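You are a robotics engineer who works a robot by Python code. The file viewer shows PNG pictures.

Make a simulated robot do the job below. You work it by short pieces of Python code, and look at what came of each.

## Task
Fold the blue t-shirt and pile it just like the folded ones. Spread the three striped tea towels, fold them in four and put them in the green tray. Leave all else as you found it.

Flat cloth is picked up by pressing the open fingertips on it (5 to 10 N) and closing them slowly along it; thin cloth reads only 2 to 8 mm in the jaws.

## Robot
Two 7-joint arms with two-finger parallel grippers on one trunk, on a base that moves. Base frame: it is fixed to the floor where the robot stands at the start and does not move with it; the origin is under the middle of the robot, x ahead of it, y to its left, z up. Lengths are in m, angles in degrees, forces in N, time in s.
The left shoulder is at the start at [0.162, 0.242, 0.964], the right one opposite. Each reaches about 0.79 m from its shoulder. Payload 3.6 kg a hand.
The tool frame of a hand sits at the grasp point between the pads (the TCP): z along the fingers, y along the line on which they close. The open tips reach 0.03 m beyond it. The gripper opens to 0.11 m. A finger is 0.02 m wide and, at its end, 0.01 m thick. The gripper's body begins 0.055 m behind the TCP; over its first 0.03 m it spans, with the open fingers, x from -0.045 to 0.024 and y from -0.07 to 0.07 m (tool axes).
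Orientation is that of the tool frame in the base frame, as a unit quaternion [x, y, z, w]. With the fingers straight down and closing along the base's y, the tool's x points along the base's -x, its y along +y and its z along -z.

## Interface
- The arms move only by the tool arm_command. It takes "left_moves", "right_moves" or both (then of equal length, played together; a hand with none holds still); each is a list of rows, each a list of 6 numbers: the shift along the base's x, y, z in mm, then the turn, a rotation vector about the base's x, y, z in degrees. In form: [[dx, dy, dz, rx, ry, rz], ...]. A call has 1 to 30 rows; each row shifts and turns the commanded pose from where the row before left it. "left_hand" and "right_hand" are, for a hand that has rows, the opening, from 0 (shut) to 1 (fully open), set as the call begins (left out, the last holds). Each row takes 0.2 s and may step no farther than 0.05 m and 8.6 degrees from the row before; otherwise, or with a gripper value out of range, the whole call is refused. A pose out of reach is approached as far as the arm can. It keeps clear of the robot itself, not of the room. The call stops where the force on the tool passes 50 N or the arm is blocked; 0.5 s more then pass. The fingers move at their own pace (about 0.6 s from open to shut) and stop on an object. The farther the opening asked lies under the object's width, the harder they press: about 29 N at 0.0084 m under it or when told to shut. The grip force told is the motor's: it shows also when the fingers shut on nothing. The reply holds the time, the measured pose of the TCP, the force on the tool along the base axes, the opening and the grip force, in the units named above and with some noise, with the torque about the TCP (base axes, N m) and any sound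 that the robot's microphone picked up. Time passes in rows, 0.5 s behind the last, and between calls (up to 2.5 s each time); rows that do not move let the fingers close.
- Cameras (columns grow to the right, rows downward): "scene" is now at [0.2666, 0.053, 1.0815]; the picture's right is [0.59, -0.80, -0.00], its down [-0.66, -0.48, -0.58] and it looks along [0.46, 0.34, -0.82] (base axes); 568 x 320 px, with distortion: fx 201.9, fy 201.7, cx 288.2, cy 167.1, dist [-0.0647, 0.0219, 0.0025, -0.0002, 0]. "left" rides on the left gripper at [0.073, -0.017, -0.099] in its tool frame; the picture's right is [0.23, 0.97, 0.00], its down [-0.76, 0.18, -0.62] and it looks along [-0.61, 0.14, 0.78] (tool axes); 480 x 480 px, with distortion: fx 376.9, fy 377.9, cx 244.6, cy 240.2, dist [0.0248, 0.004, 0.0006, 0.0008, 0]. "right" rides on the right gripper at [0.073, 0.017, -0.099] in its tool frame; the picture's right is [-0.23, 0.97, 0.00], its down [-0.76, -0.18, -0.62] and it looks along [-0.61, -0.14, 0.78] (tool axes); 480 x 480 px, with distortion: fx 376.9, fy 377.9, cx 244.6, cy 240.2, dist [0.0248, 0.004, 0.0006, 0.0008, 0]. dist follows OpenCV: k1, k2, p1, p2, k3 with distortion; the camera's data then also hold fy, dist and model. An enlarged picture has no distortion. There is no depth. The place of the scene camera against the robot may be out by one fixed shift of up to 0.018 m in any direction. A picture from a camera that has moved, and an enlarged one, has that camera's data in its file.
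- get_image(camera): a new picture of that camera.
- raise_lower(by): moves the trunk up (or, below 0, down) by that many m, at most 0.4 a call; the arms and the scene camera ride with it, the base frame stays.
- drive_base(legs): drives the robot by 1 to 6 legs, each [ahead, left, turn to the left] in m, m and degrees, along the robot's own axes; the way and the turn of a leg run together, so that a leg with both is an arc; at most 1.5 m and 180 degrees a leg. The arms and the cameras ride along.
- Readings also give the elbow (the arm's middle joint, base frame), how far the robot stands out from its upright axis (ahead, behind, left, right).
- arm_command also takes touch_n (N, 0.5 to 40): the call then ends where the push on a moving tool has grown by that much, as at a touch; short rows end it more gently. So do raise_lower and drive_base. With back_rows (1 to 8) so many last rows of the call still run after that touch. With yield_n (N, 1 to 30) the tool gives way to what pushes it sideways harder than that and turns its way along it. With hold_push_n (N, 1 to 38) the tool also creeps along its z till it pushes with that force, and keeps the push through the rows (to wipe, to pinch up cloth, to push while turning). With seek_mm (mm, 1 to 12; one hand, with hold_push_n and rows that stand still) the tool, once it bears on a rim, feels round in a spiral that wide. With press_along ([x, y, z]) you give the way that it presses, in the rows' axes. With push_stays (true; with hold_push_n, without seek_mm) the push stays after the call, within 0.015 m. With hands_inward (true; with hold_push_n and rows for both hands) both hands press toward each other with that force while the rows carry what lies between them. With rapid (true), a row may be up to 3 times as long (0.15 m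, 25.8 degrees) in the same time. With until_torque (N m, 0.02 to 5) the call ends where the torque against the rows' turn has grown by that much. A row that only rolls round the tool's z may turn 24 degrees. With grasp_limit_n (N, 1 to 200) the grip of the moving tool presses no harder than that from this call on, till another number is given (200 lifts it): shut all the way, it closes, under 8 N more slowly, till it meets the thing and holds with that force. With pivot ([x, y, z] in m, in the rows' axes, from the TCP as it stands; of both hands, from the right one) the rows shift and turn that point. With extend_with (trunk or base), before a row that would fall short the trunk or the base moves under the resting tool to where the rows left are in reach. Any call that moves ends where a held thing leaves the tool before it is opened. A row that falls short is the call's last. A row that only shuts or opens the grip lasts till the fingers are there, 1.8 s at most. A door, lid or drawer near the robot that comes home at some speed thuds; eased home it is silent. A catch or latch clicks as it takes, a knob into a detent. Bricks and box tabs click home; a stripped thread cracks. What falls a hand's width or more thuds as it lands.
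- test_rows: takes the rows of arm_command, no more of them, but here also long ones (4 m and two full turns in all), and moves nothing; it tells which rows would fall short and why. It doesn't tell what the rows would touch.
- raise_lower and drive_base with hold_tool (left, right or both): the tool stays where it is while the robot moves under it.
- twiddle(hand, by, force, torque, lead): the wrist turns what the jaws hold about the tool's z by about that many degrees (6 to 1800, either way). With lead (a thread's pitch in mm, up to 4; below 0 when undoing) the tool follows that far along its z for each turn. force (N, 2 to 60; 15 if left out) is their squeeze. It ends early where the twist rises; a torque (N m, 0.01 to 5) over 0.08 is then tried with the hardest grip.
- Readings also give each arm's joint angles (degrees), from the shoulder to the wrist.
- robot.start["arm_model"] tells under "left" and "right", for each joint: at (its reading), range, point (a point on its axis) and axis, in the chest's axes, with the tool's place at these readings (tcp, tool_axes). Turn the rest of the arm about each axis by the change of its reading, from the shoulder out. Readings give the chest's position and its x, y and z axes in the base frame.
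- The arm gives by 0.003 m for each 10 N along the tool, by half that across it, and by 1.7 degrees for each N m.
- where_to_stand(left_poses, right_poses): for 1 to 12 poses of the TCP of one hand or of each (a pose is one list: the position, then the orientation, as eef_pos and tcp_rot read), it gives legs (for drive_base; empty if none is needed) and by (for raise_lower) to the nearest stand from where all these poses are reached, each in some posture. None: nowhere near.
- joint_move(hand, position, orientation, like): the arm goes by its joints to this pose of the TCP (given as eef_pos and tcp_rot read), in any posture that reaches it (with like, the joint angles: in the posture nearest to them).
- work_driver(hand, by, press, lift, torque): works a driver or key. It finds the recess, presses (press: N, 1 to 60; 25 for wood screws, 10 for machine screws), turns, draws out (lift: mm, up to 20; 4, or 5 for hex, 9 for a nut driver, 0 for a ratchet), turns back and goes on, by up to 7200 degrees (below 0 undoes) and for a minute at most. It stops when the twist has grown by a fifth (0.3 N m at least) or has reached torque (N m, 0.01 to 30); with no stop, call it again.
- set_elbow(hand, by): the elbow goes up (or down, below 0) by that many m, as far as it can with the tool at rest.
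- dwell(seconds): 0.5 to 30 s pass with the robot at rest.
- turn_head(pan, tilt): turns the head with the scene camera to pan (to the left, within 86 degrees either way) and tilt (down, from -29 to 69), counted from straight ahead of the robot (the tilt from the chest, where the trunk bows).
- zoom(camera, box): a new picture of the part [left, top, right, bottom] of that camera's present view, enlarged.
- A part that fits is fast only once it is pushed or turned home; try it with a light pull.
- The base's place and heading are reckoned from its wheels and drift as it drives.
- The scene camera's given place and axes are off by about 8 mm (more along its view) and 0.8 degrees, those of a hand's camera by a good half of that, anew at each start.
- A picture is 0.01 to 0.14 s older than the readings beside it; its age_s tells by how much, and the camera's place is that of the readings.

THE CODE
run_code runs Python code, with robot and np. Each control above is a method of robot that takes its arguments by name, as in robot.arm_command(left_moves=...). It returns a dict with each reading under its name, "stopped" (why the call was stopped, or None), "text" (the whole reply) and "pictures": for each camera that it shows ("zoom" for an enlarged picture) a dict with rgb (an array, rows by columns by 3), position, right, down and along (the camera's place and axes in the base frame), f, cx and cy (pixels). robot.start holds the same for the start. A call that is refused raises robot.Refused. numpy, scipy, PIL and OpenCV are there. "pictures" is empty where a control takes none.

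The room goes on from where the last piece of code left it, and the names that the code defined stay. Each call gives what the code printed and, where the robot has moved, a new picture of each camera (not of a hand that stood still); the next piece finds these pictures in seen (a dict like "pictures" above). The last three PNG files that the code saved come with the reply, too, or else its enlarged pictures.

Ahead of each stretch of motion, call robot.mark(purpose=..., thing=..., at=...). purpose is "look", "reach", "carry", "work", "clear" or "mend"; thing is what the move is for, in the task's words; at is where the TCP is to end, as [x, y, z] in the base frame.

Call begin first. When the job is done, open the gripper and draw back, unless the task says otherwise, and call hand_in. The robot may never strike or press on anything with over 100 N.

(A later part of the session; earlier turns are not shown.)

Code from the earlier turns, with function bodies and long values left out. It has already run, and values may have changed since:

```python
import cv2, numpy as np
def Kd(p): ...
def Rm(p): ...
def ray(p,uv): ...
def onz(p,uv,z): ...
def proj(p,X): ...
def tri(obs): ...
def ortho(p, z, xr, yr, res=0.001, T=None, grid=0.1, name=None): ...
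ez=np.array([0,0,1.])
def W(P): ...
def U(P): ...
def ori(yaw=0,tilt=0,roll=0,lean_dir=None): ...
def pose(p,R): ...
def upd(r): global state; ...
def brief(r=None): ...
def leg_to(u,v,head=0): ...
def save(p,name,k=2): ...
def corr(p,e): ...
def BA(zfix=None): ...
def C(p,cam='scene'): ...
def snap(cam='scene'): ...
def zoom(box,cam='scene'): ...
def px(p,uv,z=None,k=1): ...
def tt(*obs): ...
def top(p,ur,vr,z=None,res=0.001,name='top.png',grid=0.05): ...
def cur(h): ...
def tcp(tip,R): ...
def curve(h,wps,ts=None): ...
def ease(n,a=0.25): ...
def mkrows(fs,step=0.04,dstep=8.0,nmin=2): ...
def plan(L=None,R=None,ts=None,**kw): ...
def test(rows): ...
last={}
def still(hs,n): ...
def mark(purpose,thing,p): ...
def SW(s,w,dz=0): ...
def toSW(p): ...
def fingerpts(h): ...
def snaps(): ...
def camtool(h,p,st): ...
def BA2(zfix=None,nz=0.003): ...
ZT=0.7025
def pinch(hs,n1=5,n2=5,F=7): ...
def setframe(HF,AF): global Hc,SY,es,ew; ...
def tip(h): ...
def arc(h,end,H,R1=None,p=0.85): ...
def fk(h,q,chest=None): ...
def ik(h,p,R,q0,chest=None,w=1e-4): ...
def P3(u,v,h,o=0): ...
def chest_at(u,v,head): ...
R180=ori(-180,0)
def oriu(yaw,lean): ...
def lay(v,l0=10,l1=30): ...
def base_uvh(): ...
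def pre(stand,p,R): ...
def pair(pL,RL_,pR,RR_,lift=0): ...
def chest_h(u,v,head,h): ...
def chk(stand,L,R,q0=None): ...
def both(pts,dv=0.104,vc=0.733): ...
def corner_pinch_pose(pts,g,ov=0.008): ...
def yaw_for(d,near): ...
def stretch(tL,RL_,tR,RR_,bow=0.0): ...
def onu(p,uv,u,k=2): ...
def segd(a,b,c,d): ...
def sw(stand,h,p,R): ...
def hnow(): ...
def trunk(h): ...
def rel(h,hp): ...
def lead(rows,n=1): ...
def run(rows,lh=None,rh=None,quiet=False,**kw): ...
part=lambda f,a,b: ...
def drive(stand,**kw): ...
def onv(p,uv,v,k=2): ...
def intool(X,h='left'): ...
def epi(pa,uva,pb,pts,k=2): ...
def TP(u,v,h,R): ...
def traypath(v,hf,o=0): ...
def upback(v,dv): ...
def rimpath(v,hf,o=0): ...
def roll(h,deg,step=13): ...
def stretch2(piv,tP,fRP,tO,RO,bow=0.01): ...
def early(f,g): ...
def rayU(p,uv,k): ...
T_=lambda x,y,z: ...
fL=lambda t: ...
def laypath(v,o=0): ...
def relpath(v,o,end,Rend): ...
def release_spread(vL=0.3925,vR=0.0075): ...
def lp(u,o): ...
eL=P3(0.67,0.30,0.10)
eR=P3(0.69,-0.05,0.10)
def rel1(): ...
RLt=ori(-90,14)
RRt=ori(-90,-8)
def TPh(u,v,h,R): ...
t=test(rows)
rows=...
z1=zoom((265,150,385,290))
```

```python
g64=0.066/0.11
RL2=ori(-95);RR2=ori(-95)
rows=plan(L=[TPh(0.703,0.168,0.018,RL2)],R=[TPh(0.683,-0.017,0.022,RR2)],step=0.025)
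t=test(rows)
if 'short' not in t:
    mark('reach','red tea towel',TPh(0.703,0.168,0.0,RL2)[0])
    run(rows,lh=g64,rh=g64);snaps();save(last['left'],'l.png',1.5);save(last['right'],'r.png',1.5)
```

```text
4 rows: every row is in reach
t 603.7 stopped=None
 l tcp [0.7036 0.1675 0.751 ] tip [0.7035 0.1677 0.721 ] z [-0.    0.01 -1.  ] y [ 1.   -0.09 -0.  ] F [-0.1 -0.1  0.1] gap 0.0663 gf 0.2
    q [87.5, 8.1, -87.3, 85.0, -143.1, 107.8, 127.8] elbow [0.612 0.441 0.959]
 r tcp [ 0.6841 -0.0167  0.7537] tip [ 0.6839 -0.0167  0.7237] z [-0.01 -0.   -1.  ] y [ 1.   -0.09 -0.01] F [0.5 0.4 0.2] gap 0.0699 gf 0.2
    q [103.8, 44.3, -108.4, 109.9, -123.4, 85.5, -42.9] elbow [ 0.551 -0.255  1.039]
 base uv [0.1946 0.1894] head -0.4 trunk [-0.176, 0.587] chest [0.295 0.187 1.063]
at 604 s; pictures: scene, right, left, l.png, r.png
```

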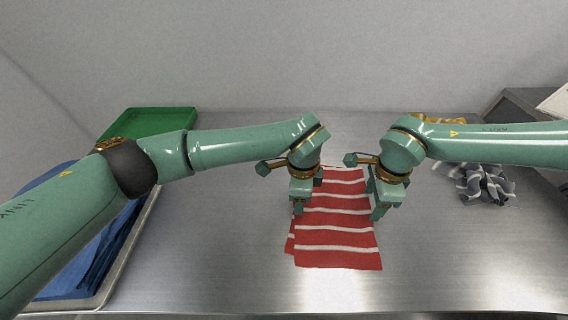

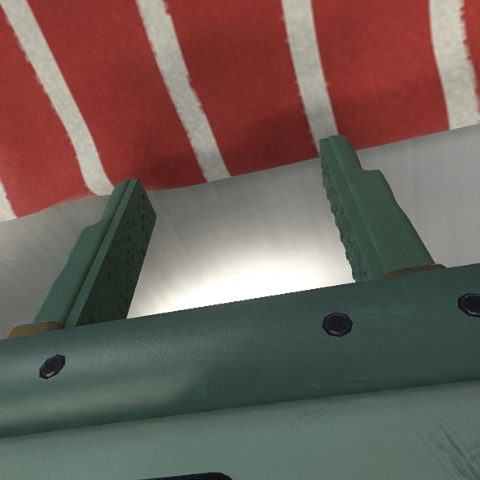

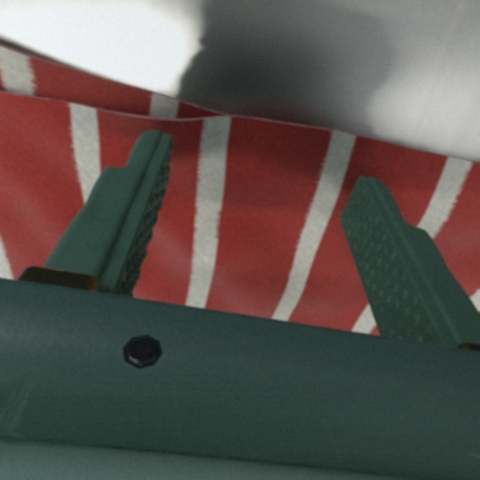

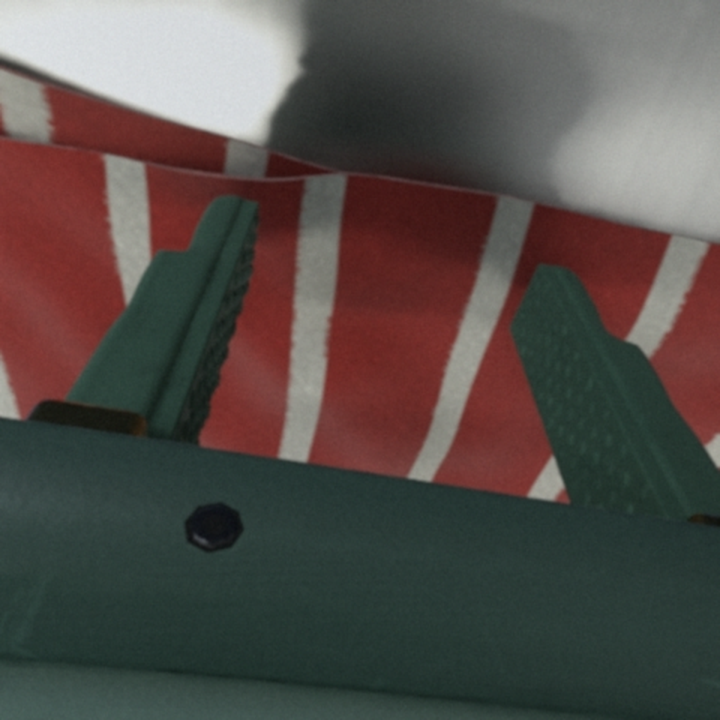

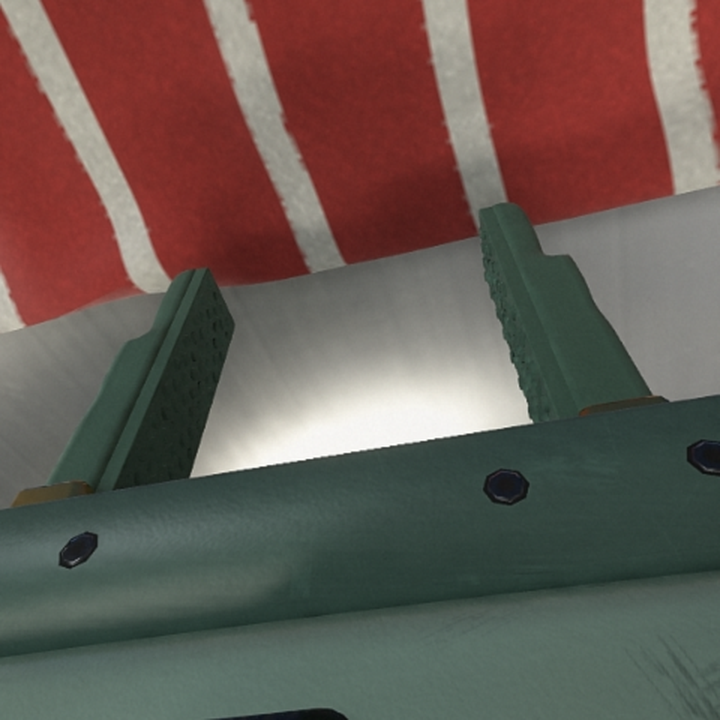

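```python
for uv in[(125,156),(245,178),(325,174),(515,198),(690,236)]: print('Ltop',px(last['left'],uv,ZT+0.005,1.5).round(4))
for uv in[(25,78),(247,143),(340,170)]: print('Llow',px(last['left'],uv,ZT+0.002,1.5).round(4))
for uv in[(150,294),(328,270),(470,238),(697,189)]: print('R',px(last['right'],uv,ZT+0.005,1.5).round(4),px(last['right'],uv,ZT+0.01,1.5).round(4))
```

```text
Ltop [0.637  0.1814 0.7075]
Ltop [0.6648 0.1801 0.7075]
Ltop [0.6838 0.1836 0.7075]
Ltop [0.7307 0.1839 0.7075]
Ltop [0.778  0.1799 0.7075]
Llow [0.6166 0.1944 0.7045]
Llow [0.6648 0.1874 0.7045]
Llow [0.6873 0.184  0.7045]
R [ 0.6201 -0.0142  0.7075] [ 0.6233 -0.0119  0.7125]
R [ 0.6748 -0.023   0.7075] [ 0.6761 -0.0204  0.7125]
R [ 0.7167 -0.0257  0.7075] [ 0.7166 -0.023   0.7125]
R [ 0.7761 -0.0304  0.7075] [ 0.774  -0.0275  0.7125]
at 604 s; pictures: none, as the robot has not moved
```

```python
mark('work','red tea towel',P3(0.703,0.17,0.14))
run(plan(L=[TPh(0.703,0.170,0.006,RL2)],R=[TPh(0.683,-0.0155,0.005,RR2)],step=0.008),quiet=True)
pinch(['left','right'],4,5,5)
snaps();z2=zoom((150,40,390,280),'left');save(z2,'z2.png',1.6);save(last['right'],'r.png',1.5);z1=zoom((265,150,385,290));save(z1,'z1.png',2)
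```

```text
push [([-0.5, 0.6, 5.2], 0.733), ([0.6, 0.3, 3.8], 0.7321)]
t 608.8 stopped=None
 l tcp [0.7022 0.1695 0.7334] tip [0.7021 0.1694 0.7034] z [-0. -0. -1.] y [ 1.   -0.09 -0.  ] F [-0.2 -0.   5.1] gap 0.0039 gf 29.2
    q [85.3, 8.5, -87.5, 84.3, -143.9, 105.5, 128.0] elbow [0.608 0.443 0.947]
 r tcp [ 0.6824 -0.015   0.7321] tip [ 0.6826 -0.0149  0.7021] z [ 0.01  0.   -1.  ] y [ 1.   -0.08  0.01] F [-0.   1.8  5.5] gap 0.0034 gf 27.5
    q [100.9, 43.7, -108.9, 108.9, -125.6, 82.7, -41.7] elbow [ 0.551 -0.253  1.026]
 base uv [0.1946 0.1894] head -0.4 trunk [-0.176, 0.587] chest [0.294 0.187 1.063]
at 609 s; pictures: scene, right, left, z2.png, r.png, z1.png
```

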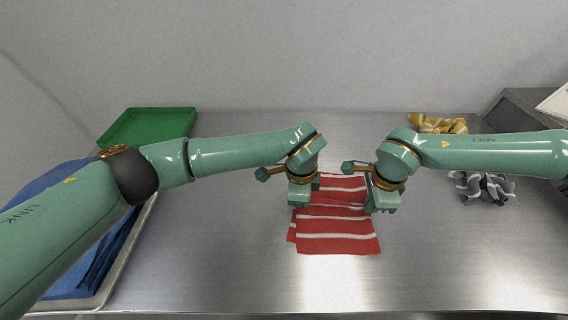

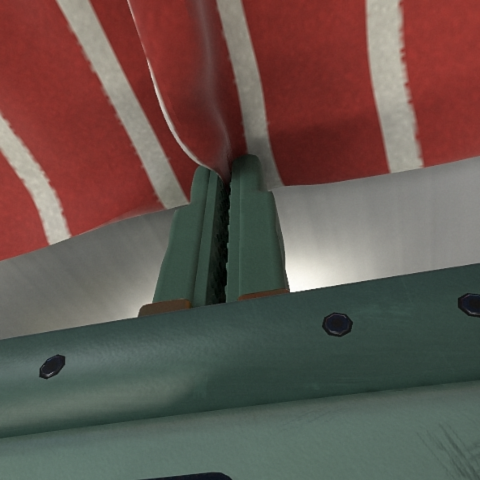

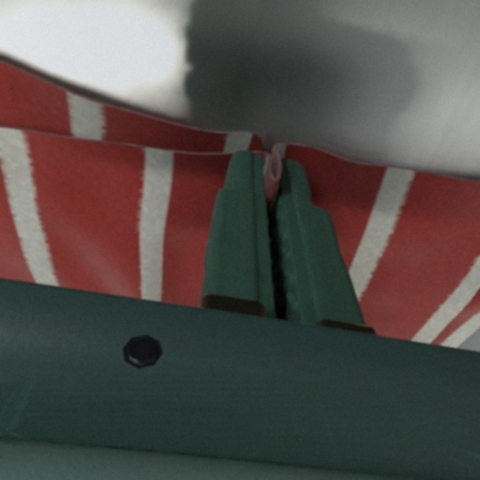

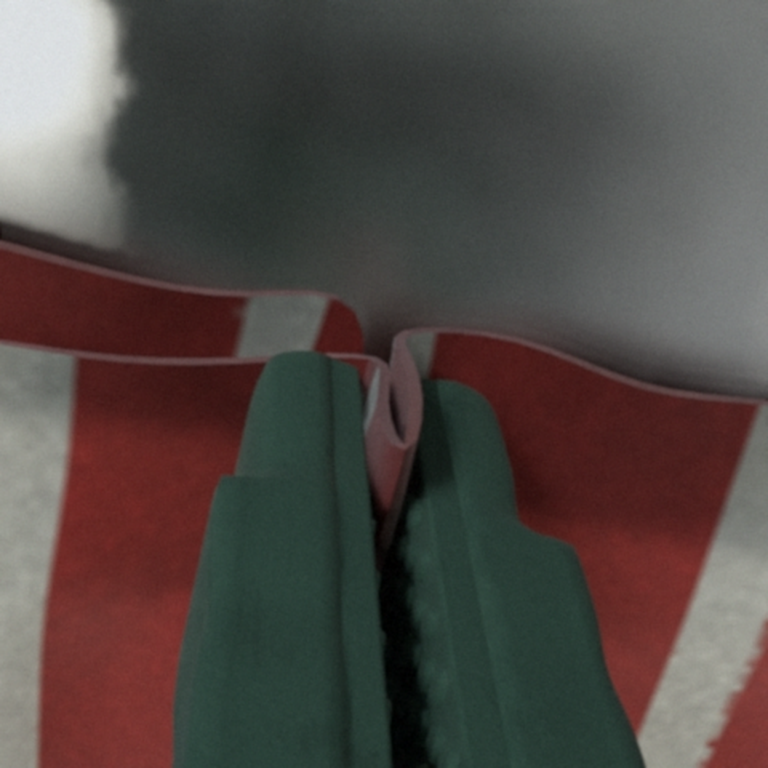

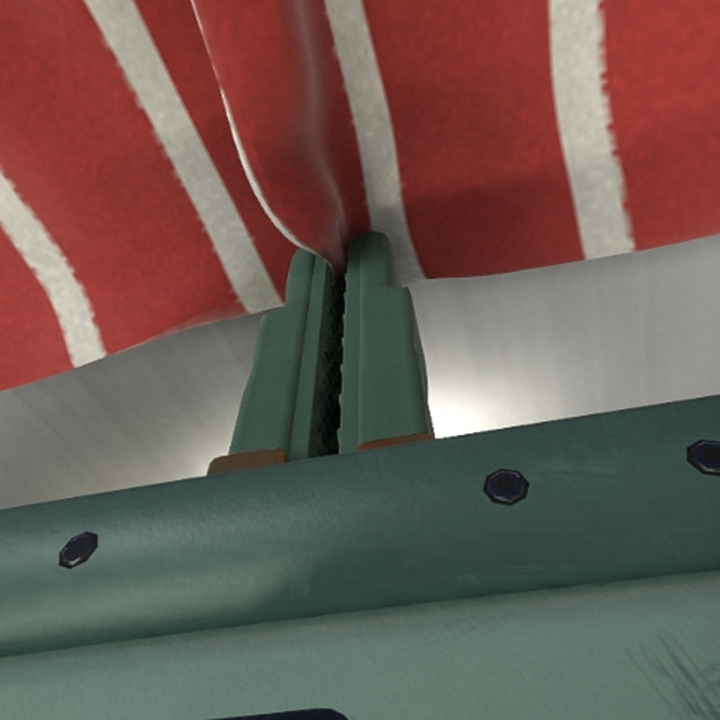

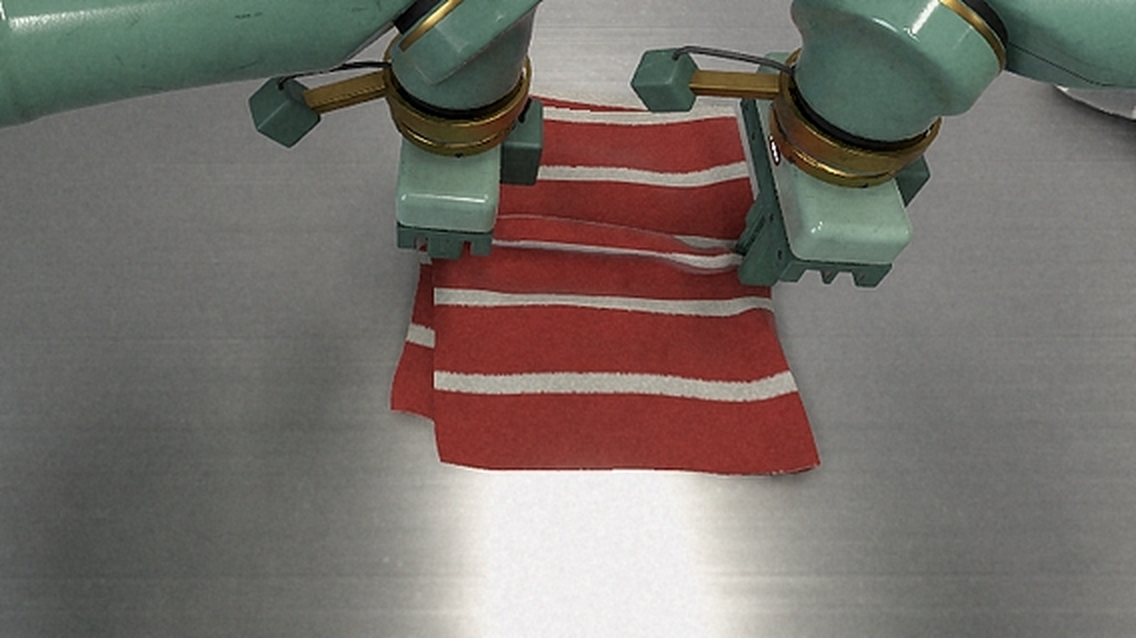

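```python
rows=plan(L=[TPh(0.702,0.171,0.075,RL2)],R=[TPh(0.683,-0.016,0.075,RR2)],step=0.02)
run(rows)
snaps();save(last['left'],'l.png',1.5);save(last['right'],'r.png',1.5);z1=zoom((265,150,385,290));save(z1,'z1.png',2)
```

```text
t 610.4 stopped=None
 l tcp [0.7026 0.1712 0.8055] tip [0.7025 0.171  0.7755] z [-0. -0. -1.] y [ 1.   -0.09 -0.  ] F [-0.  -1.2 -0.1] gap 0.0039 gf 28.7
    q [93.2, 9.8, -85.0, 89.4, -139.8, 112.8, 127.2] elbow [0.621 0.45  0.99 ]
 r tcp [ 0.6835 -0.0161  0.806 ] tip [ 0.6833 -0.0163  0.776 ] z [-0.   -0.01 -1.  ] y [ 1.   -0.09 -0.  ] F [ 0.4  1.8 -0.1] gap 0.0034 gf 27.5
    q [110.0, 45.6, -106.3, 113.1, -120.2, 91.7, -45.2] elbow [ 0.547 -0.261  1.066]
 base uv [0.1946 0.1894] head -0.4 trunk [-0.176, 0.587] chest [0.295 0.187 1.063]
at 610 s; pictures: scene, right, left, l.png, r.png, z1.png
```

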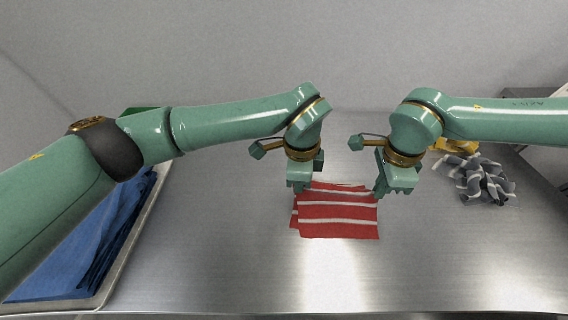

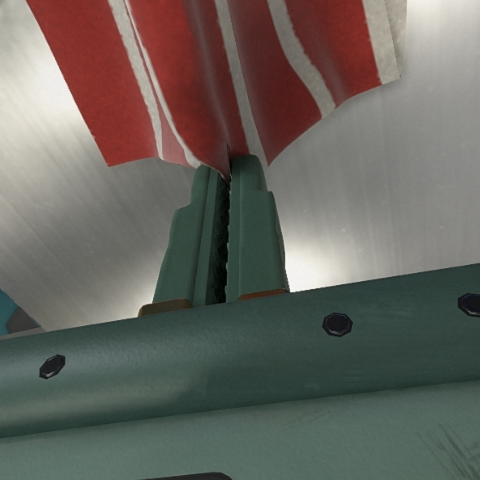

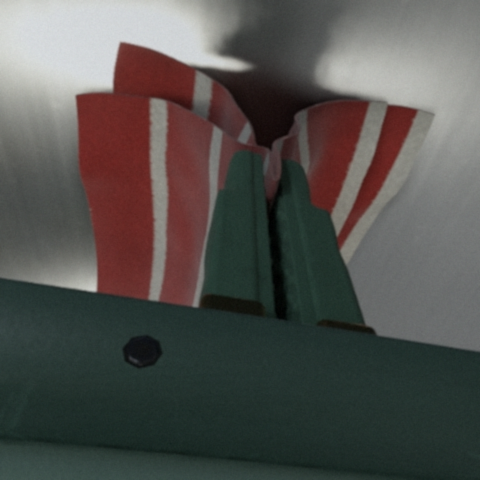

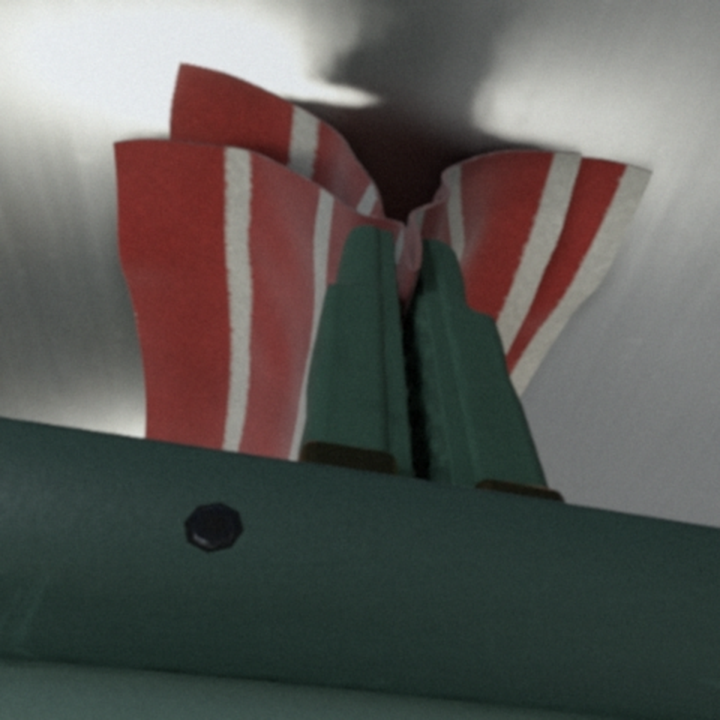

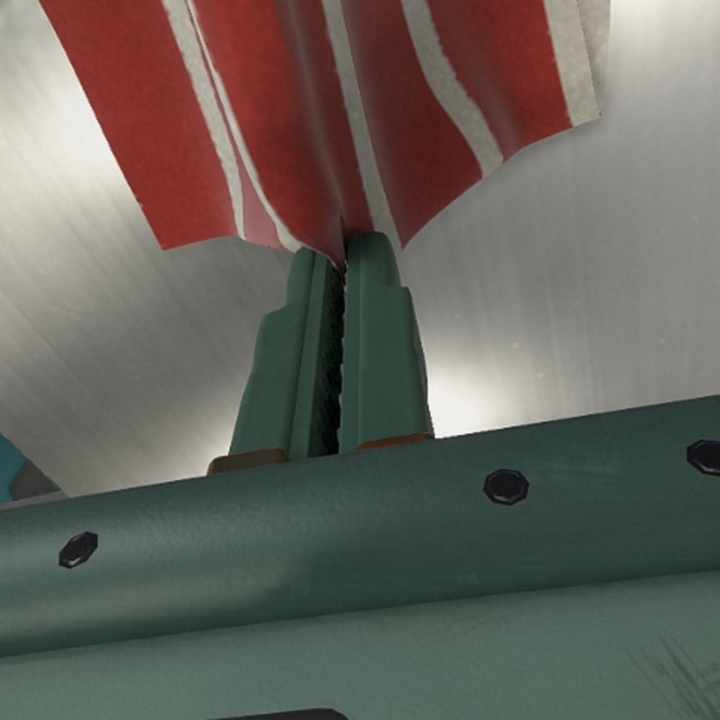

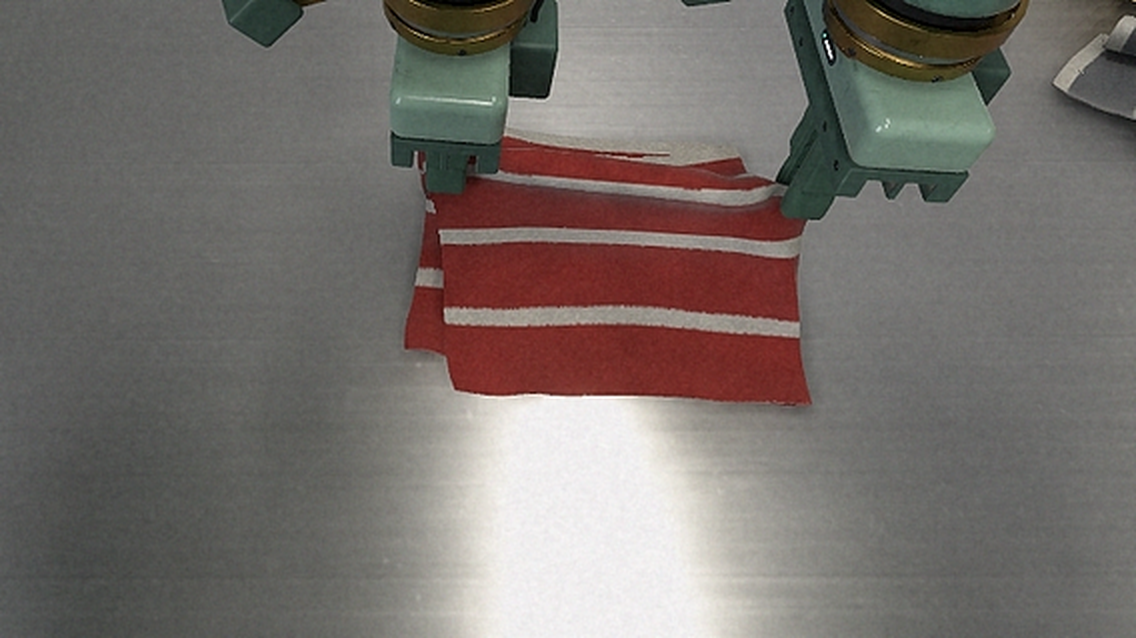

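```python
ST3=(0.31,0.533,10.7)
def carry_pose(sep,u=0.905,z=0.94,vR=0.603):
    Rk=oriu(-90,12)
    a,Ra=pre(ST3,(u,vR+sep,z),Rk);b,Rb=pre(ST3,(u,vR,z),Rk)
    return (tcp(a,Ra),Ra),(tcp(b,Rb),Rb)
sep=np.linalg.norm(tip('left')-tip('right'));print(sep)
A_,B_=carry_pose(sep);print(A_[0],B_[0])
a,Ra=cur('left');b,Rb=cur('right')
rows=plan(L=[(a+0.065*ez,Ra),A_],R=[(b+0.065*ez,Rb),B_],ts=[0.3,1.0],step=0.03)
t=test(rows)
if 'short' not in t:
    mark('carry','red tea towel',(1.04,0.70,0.75))
    run(rows);snaps();save(last['scene'],'s.png',2)
```

```text
0.1883471625483597
[0.8221 0.3296 0.9693] [0.7858 0.1448 0.9693]
18 rows: every row is in reach
t 614.5 stopped=None
 l tcp [0.8222 0.3305 0.9688] tip [0.8284 0.3293 0.9395] z [ 0.21 -0.04 -0.98] y [ 0.96 -0.19  0.21] F [ 0.1 -1.7 -0.3] gap 0.0039 gf 29.0
    q [112.8, 29.6, -82.1, 84.0, -131.4, 113.7, 96.4] elbow [0.6   0.554 1.095]
 r tcp [0.7855 0.145  0.9686] tip [0.7917 0.1439 0.9393] z [ 0.21 -0.04 -0.98] y [ 0.96 -0.19  0.21] F [ 0.6  2.1 -0.3] gap 0.0034 gf 27.1
    q [124.6, 13.4, -98.3, 82.1, -116.0, 103.8, -44.2] elbow [ 0.606 -0.102  1.152]
 base uv [0.1946 0.1894] head -0.4 trunk [-0.176, 0.587] chest [0.295 0.187 1.063]
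at 615 s; pictures: scene, right, left, s.png
```

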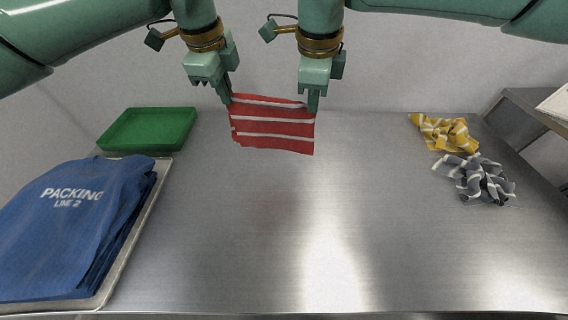

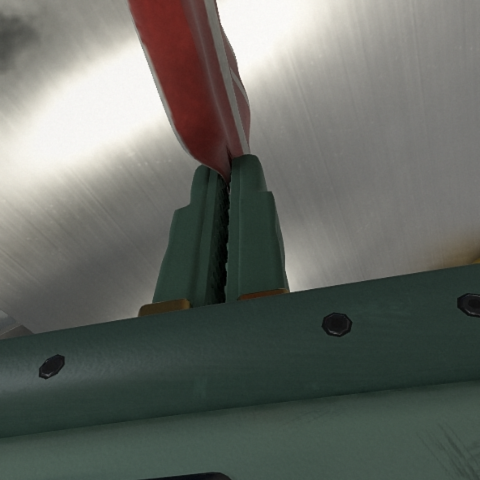

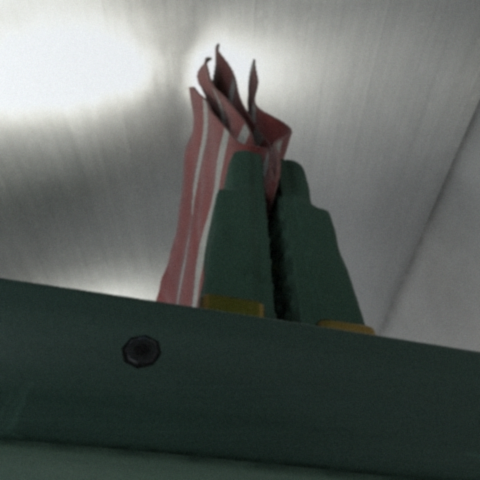

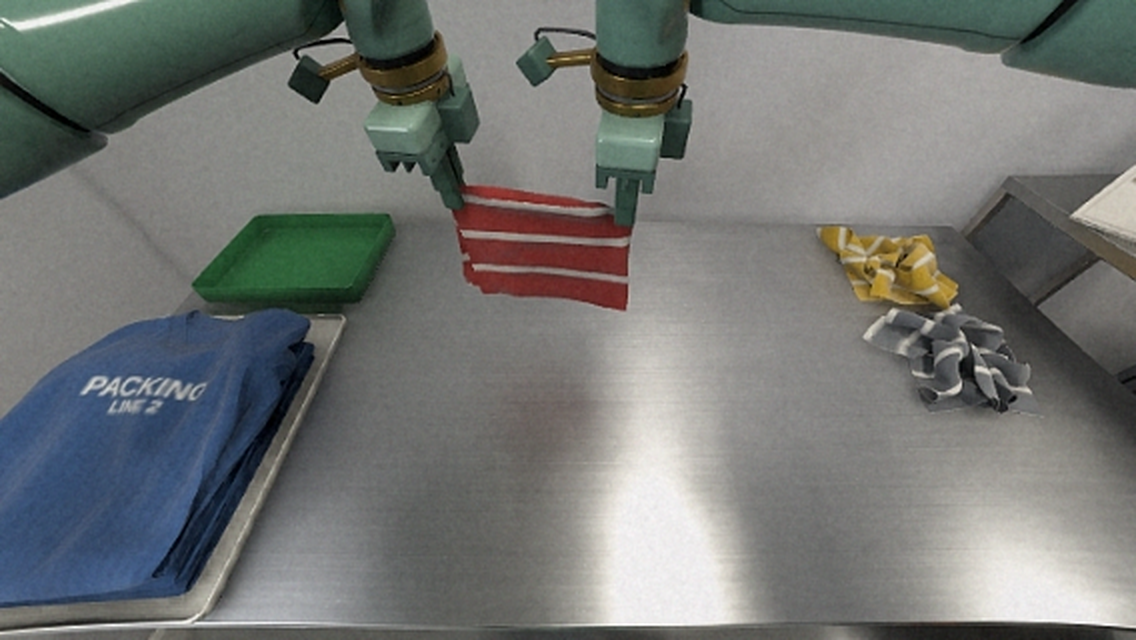

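```python
mark('carry','red tea towel',(0,0,0)) if False else None
drive(ST3);brief();snaps();save(last['scene'],'s.png',2)
top(last['scene'],(0.8,1.16),(0.5,0.92),z=0.742,res=0.0005)
```

```text
drive [ 0.306  0.517 11.   ] None
t 618.3 stopped=None
 l tcp [0.8945 0.7818 0.969 ] tip [0.9008 0.7818 0.9397] z [ 0.21  0.   -0.98] y [0.98 0.01 0.21] F [ 0.4 -1.2 -0.2] gap 0.0039 gf 29.1
    q [112.8, 29.6, -82.1, 84.1, -131.5, 113.8, 96.5] elbow [0.633 0.957 1.095]
 r tcp [0.8961 0.5928 0.9687] tip [0.9024 0.593  0.9394] z [ 0.21  0.01 -0.98] y [0.98 0.01 0.21] F [ 0.2  2.2 -0.2] gap 0.0034 gf 27.2
    q [124.7, 13.4, -98.3, 82.1, -116.1, 103.9, -44.2] elbow [0.769 0.315 1.152]
 base uv [0.3059 0.5169] head 11.0 trunk [-0.177, 0.586] chest [0.407 0.537 1.063]
at 618 s; pictures: scene, right, left, s.png, top.png
```

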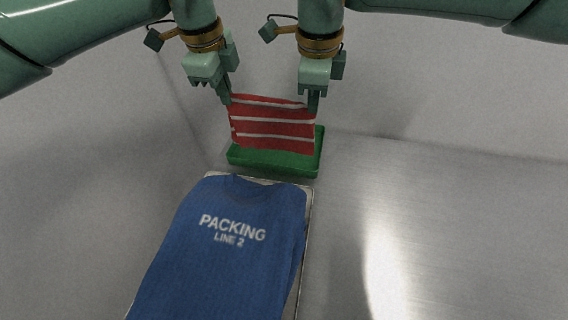

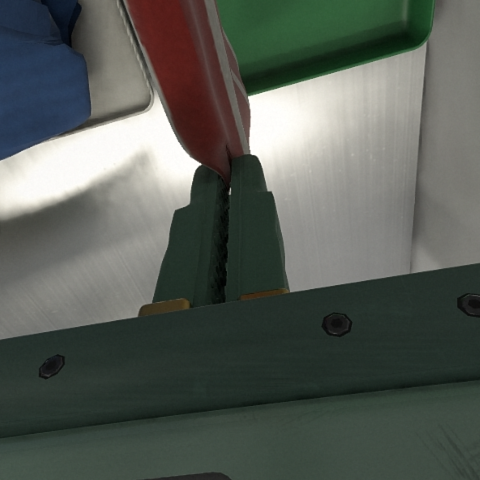

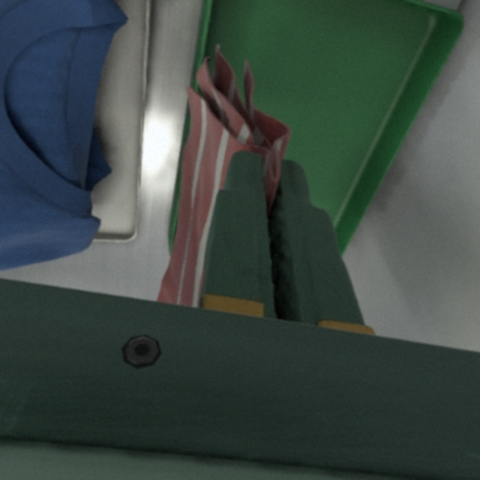

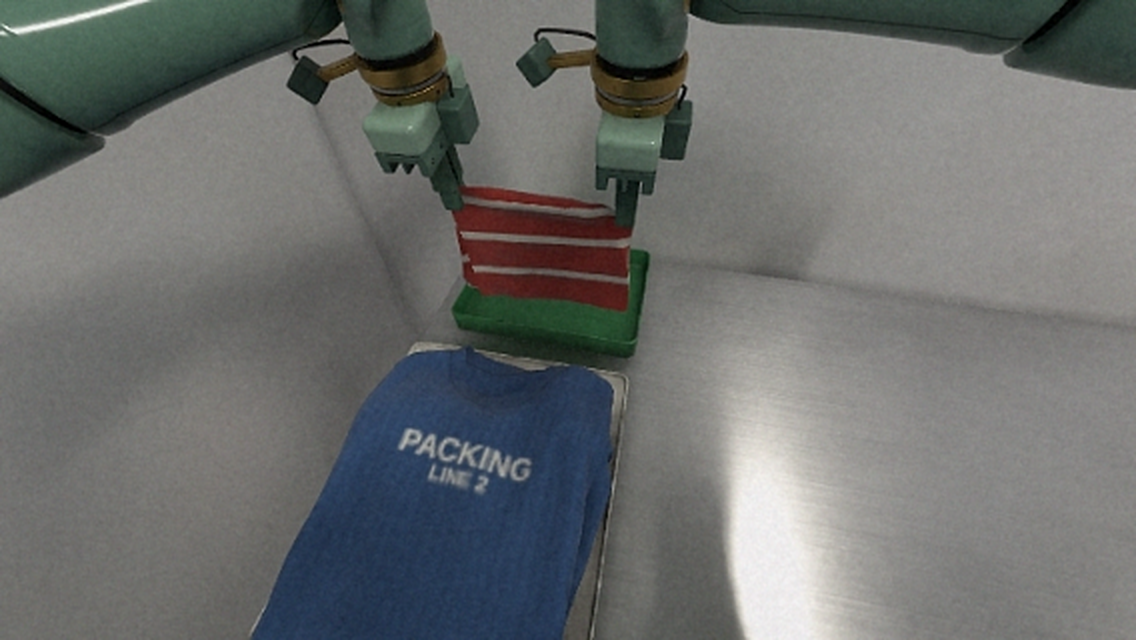

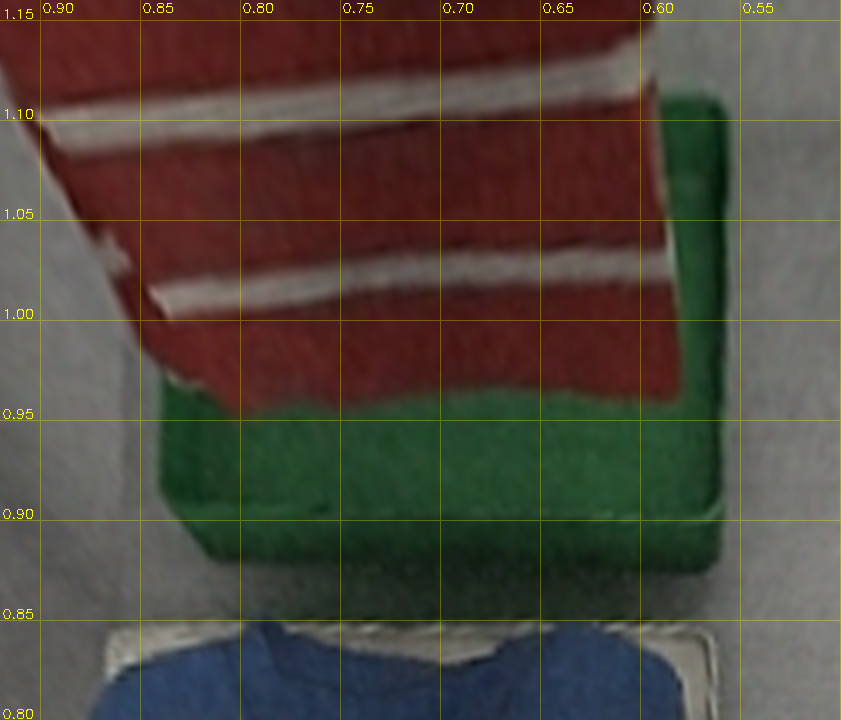

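```python
def rimpath(v,hf,o=0):
    return [TP(0.882,v,0.195+o,oriu(-90,12)),TP(0.874,v,0.152+o,oriu(-90,12)),TP(0.925,v,0.125+o,oriu(-90,17)),TP(0.985,v,0.082+o,oriu(-90,23)),TP(1.033,v,max(0.047,hf+0.03)+o,oriu(-90,28)),TP(1.06,v,hf+0.017+o,oriu(-90,30))]
rows=plan(L=rimpath(0.787,0.006,0.001),R=rimpath(0.599,0.006),step=0.025)
t=test(rows)
if 'short' not in t:
    mark('carry','red tea towel',rimpath(0.787,0.006)[-1][0])
    run(rows);snaps();save(last['left'],'l.png',1.5);save(last['right'],'r.png',1.5);z1=zoom((215,110,335,190));save(z1,'z1.png',2)
```

```text
19 rows: every row is in reach
t 624.1 stopped=None
 l tcp [1.0446 0.7873 0.7533] tip [1.0594 0.7873 0.7272] z [ 0.5   0.   -0.87] y [0.87 0.   0.5 ] F [ 0.6 -0.4  0. ] gap 0.0039 gf 28.9
    q [87.5, 7.4, -74.1, 36.9, -139.4, 64.2, 93.9] elbow [0.67  0.846 0.965]
 r tcp [1.0443 0.598  0.7517] tip [1.0593 0.5981 0.7257] z [ 0.5   0.   -0.87] y [ 0.87 -0.    0.5 ] F [-0.1  1.1  0.2] gap 0.0034 gf 26.4
    q [96.9, -0.1, -105.4, 43.2, -132.7, 67.7, -41.1] elbow [0.766 0.388 1.   ]
 base uv [0.3058 0.5166] head 11.0 trunk [-0.177, 0.586] chest [0.407 0.536 1.063]
at 624 s; pictures: scene, right, left, l.png, r.png, z1.png
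```

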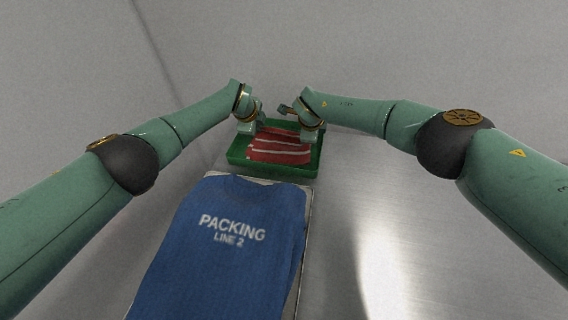

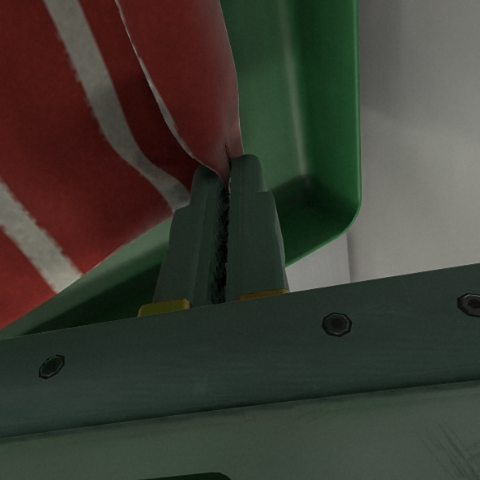

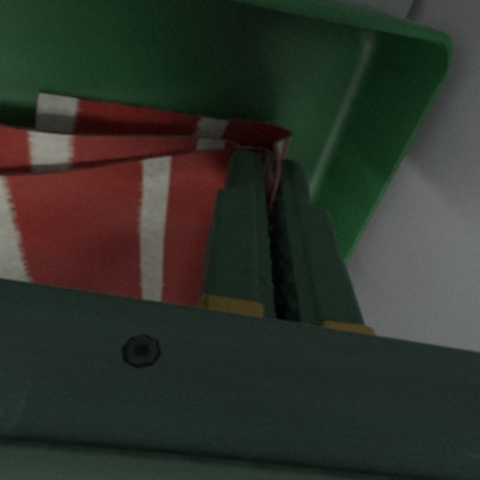

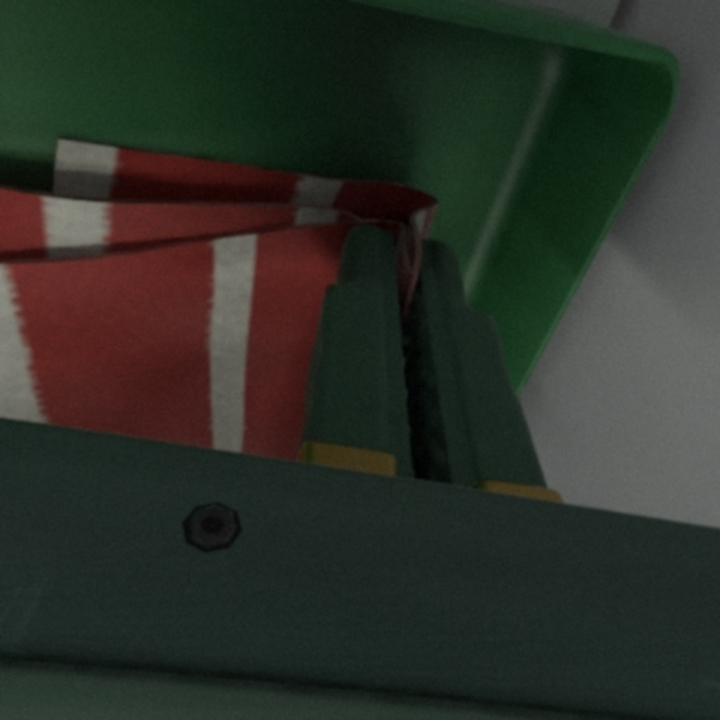

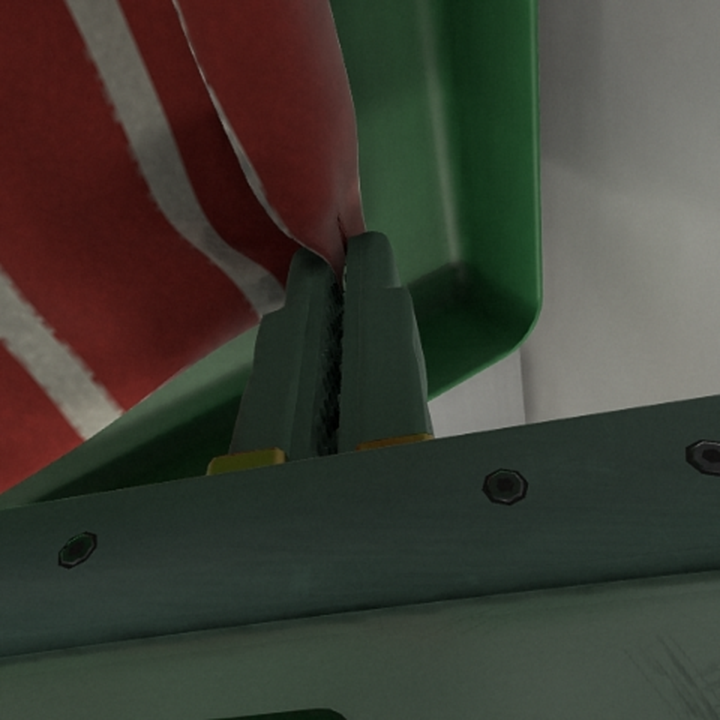

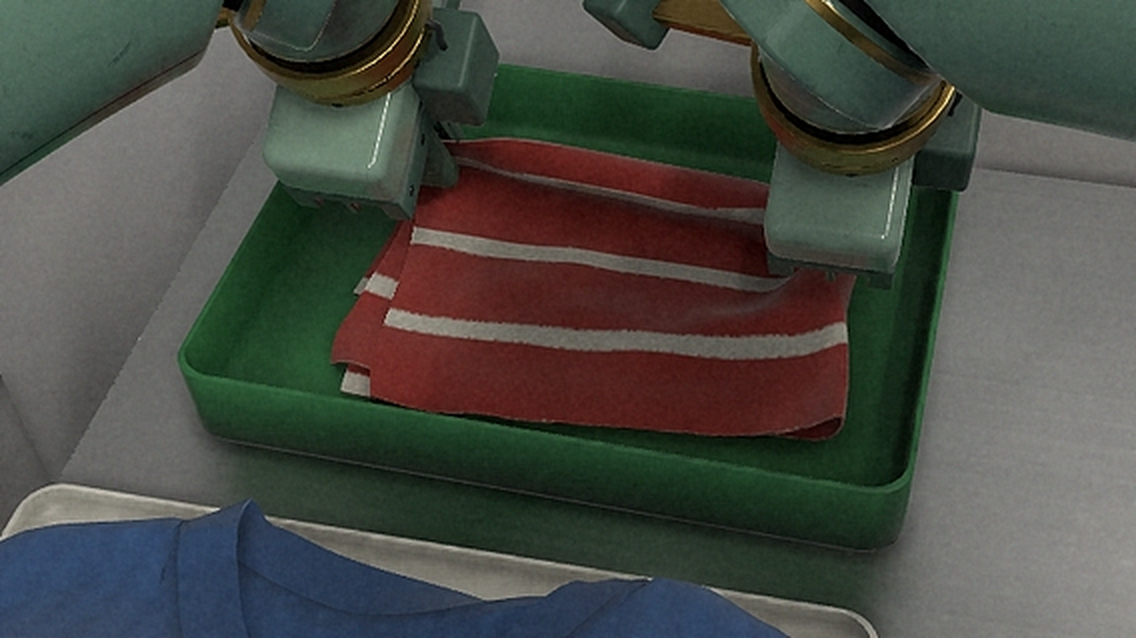

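```python
print('ply4',tt((z1,(354,291),2),(last['left'],(58,140),1.5)))
print('ply2 stripe',tt((z1,(366,292),2),(last['left'],(45,198),1.5)))
print('ply1 stripe2',tt((z1,(412,238),2),(last['left'],(235,237),1.5)))
for nm,uv,z in[('ply2',(333,360),0.715),('ply3',(341,390),0.711),('ply1',(372,397),0.718),('right',(838,436),0.715)]: print(nm,px(z1,uv,z,2).round(3))
```

```text
ply4 (array([0.9942, 0.8038, 0.7044]), array([0.0027, 0.0027]))
ply2 stripe (array([0.99  , 0.7955, 0.7097]), array([0.0021, 0.0021]))
ply1 stripe2 (array([1.0273, 0.7862, 0.709 ]), array([0.0016, 0.0016]))
ply2 [0.947 0.793 0.715]
ply3 [0.935 0.786 0.711]
ply1 [0.928 0.769 0.718]
right [0.946 0.587 0.715]
at 624 s; pictures: none, as the robot has not moved
```

```python
def both(wps,vL,vR,o=0.001): return dict(L=[TP(u,vL,h+o,oriu(-90,l)) for u,h,l in wps],R=[TP(u,vR,h,oriu(-90,l)) for u,h,l in wps])
rows=plan(**both([(1.035,0.06,26),(0.985,0.09,19)],0.787,0.599),step=0.02)
t=test(rows)
if 'short' not in t:
    mark('mend','red tea towel',TP(1.02,0.787,0.055,oriu(-90,22))[0])
    run(rows);snaps();save(last['left'],'l.png',1.5);save(last['right'],'r.png',1.5);z1=zoom((215,110,335,190));save(z1,'z1.png',2)
```

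```text
7 rows: every row is in reach
t 626.0 stopped=None
 l tcp [0.9755 0.7872 0.8218] tip [0.9855 0.7871 0.7935] z [ 0.33 -0.   -0.94] y [ 0.94 -0.    0.33] F [ 0.4 -0.1  0. ] gap 0.0039 gf 29.1
    q [94.8, 21.2, -79.9, 65.6, -138.8, 88.8, 97.6] elbow [0.654 0.918 1.003]
 r tcp [0.9754 0.5991 0.8207] tip [0.9853 0.5989 0.7924] z [ 0.33 -0.01 -0.94] y [0.94 0.   0.33] F [ 0.4  1.2 -0.2] gap 0.0034 gf 26.9
    q [107.9, 7.5, -104.8, 65.9, -125.9, 84.6, -41.2] elbow [0.78  0.349 1.06 ]
 base uv [0.3058 0.5166] head 11.0 trunk [-0.177, 0.586] chest [0.407 0.536 1.063]
at 626 s; pictures: scene, right, left, l.png, r.png, z1.png
```

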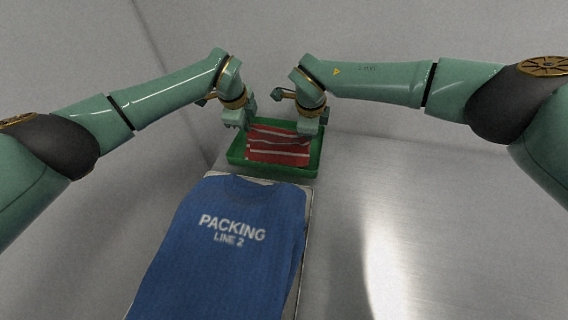

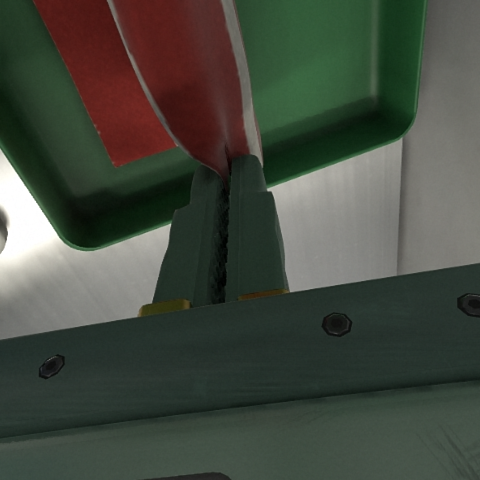

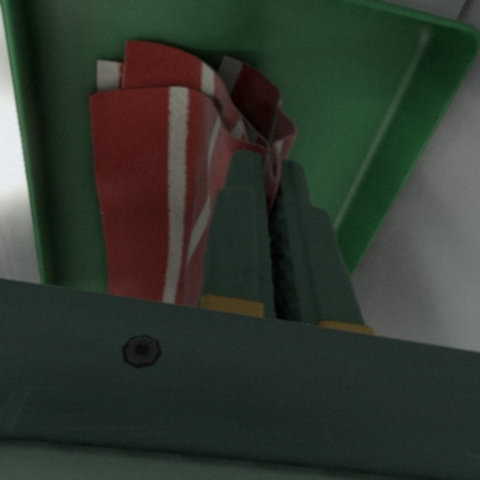

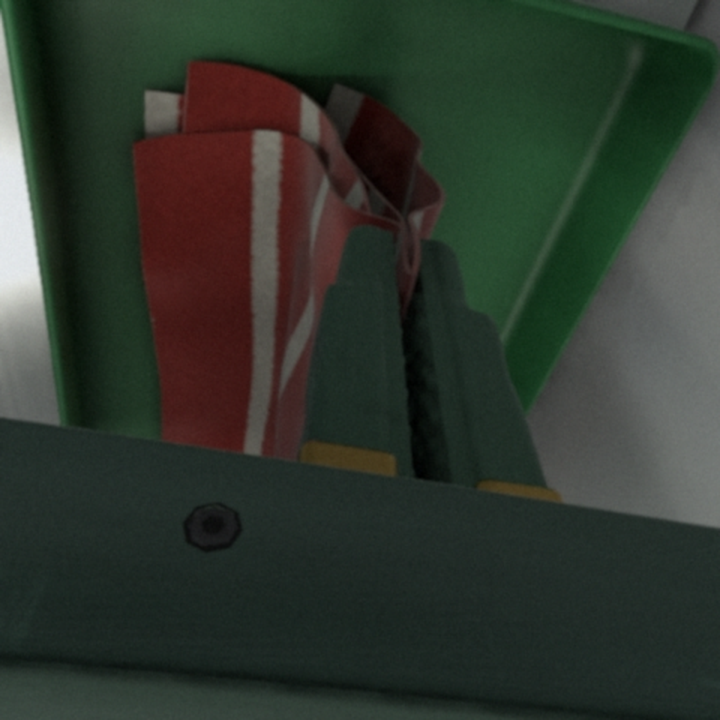

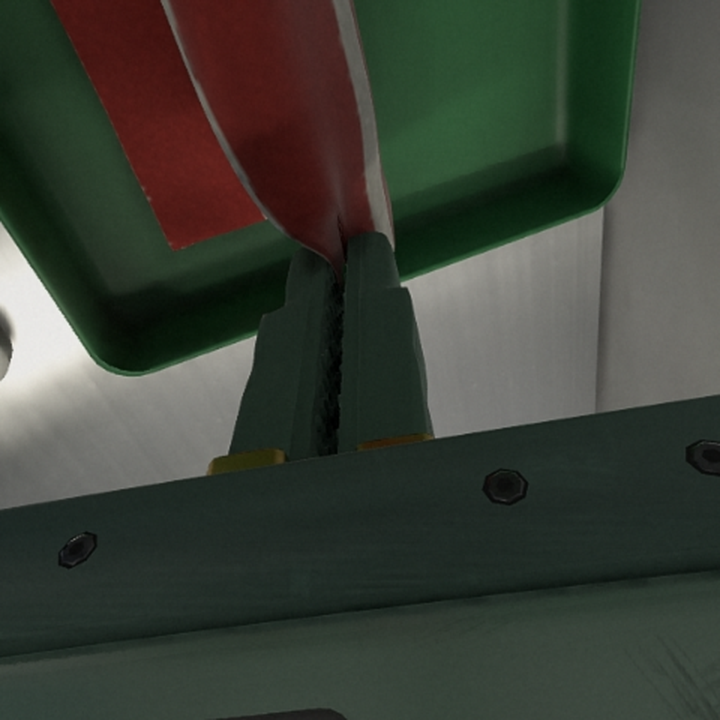

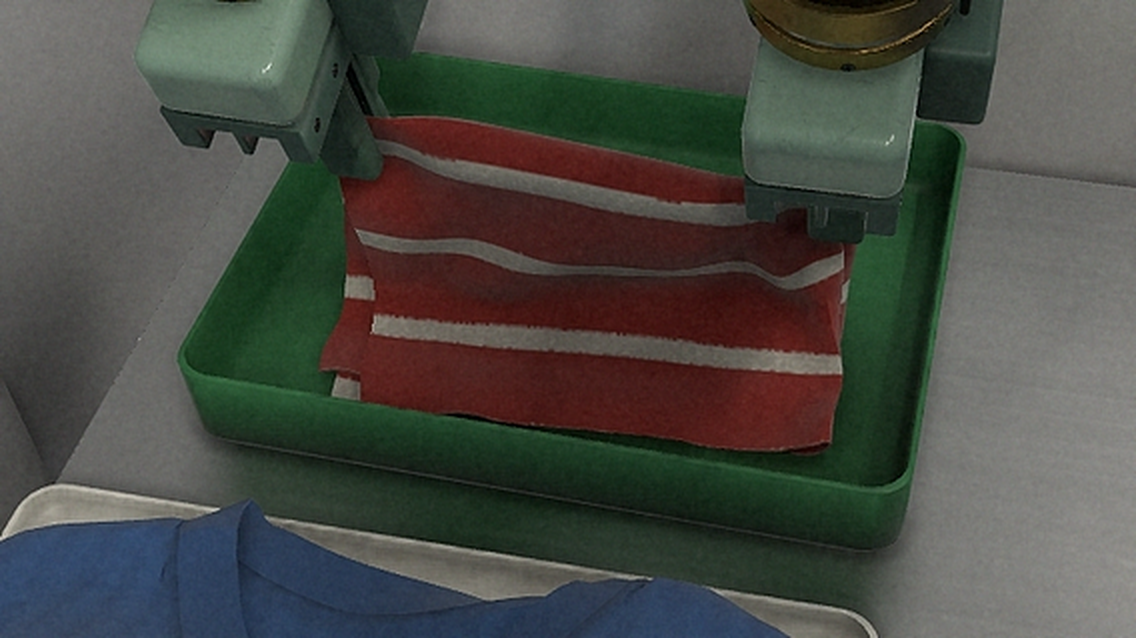

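```python
rows=plan(**both([(0.962,0.106,15),(0.945,0.112,12)],0.787,0.599),step=0.012)
t=test(rows)
if 'short' not in t:
    run(rows);snaps();save(last['left'],'l.png',1.5);save(last['right'],'r.png',1.5);z1=zoom((215,110,335,190));save(z1,'z1.png',2)
```

```text
5 rows: every row is in reach
t 627.5 stopped=None
 l tcp [0.939  0.7864 0.8454] tip [0.945  0.7865 0.816 ] z [ 0.2   0.   -0.98] y [0.98 0.   0.2 ] F [ 0.4 -0.2 -0.3] gap 0.0039 gf 29.3
    q [99.0, 23.9, -82.5, 71.4, -135.6, 99.8, 95.8] elbow [0.649 0.932 1.025]
 r tcp [0.939  0.5997 0.8436] tip [0.9452 0.5997 0.8143] z [ 0.21  0.   -0.98] y [0.98 0.   0.21] F [ 0.4  0.8 -0.3] gap 0.0034 gf 27.9
    q [110.8, 9.3, -103.1, 71.1, -120.2, 90.9, -43.3] elbow [0.781 0.339 1.077]
 base uv [0.3058 0.5166] head 11.0 trunk [-0.177, 0.586] chest [0.407 0.536 1.063]
at 628 s; pictures: scene, right, left, l.png, r.png, z1.png
```

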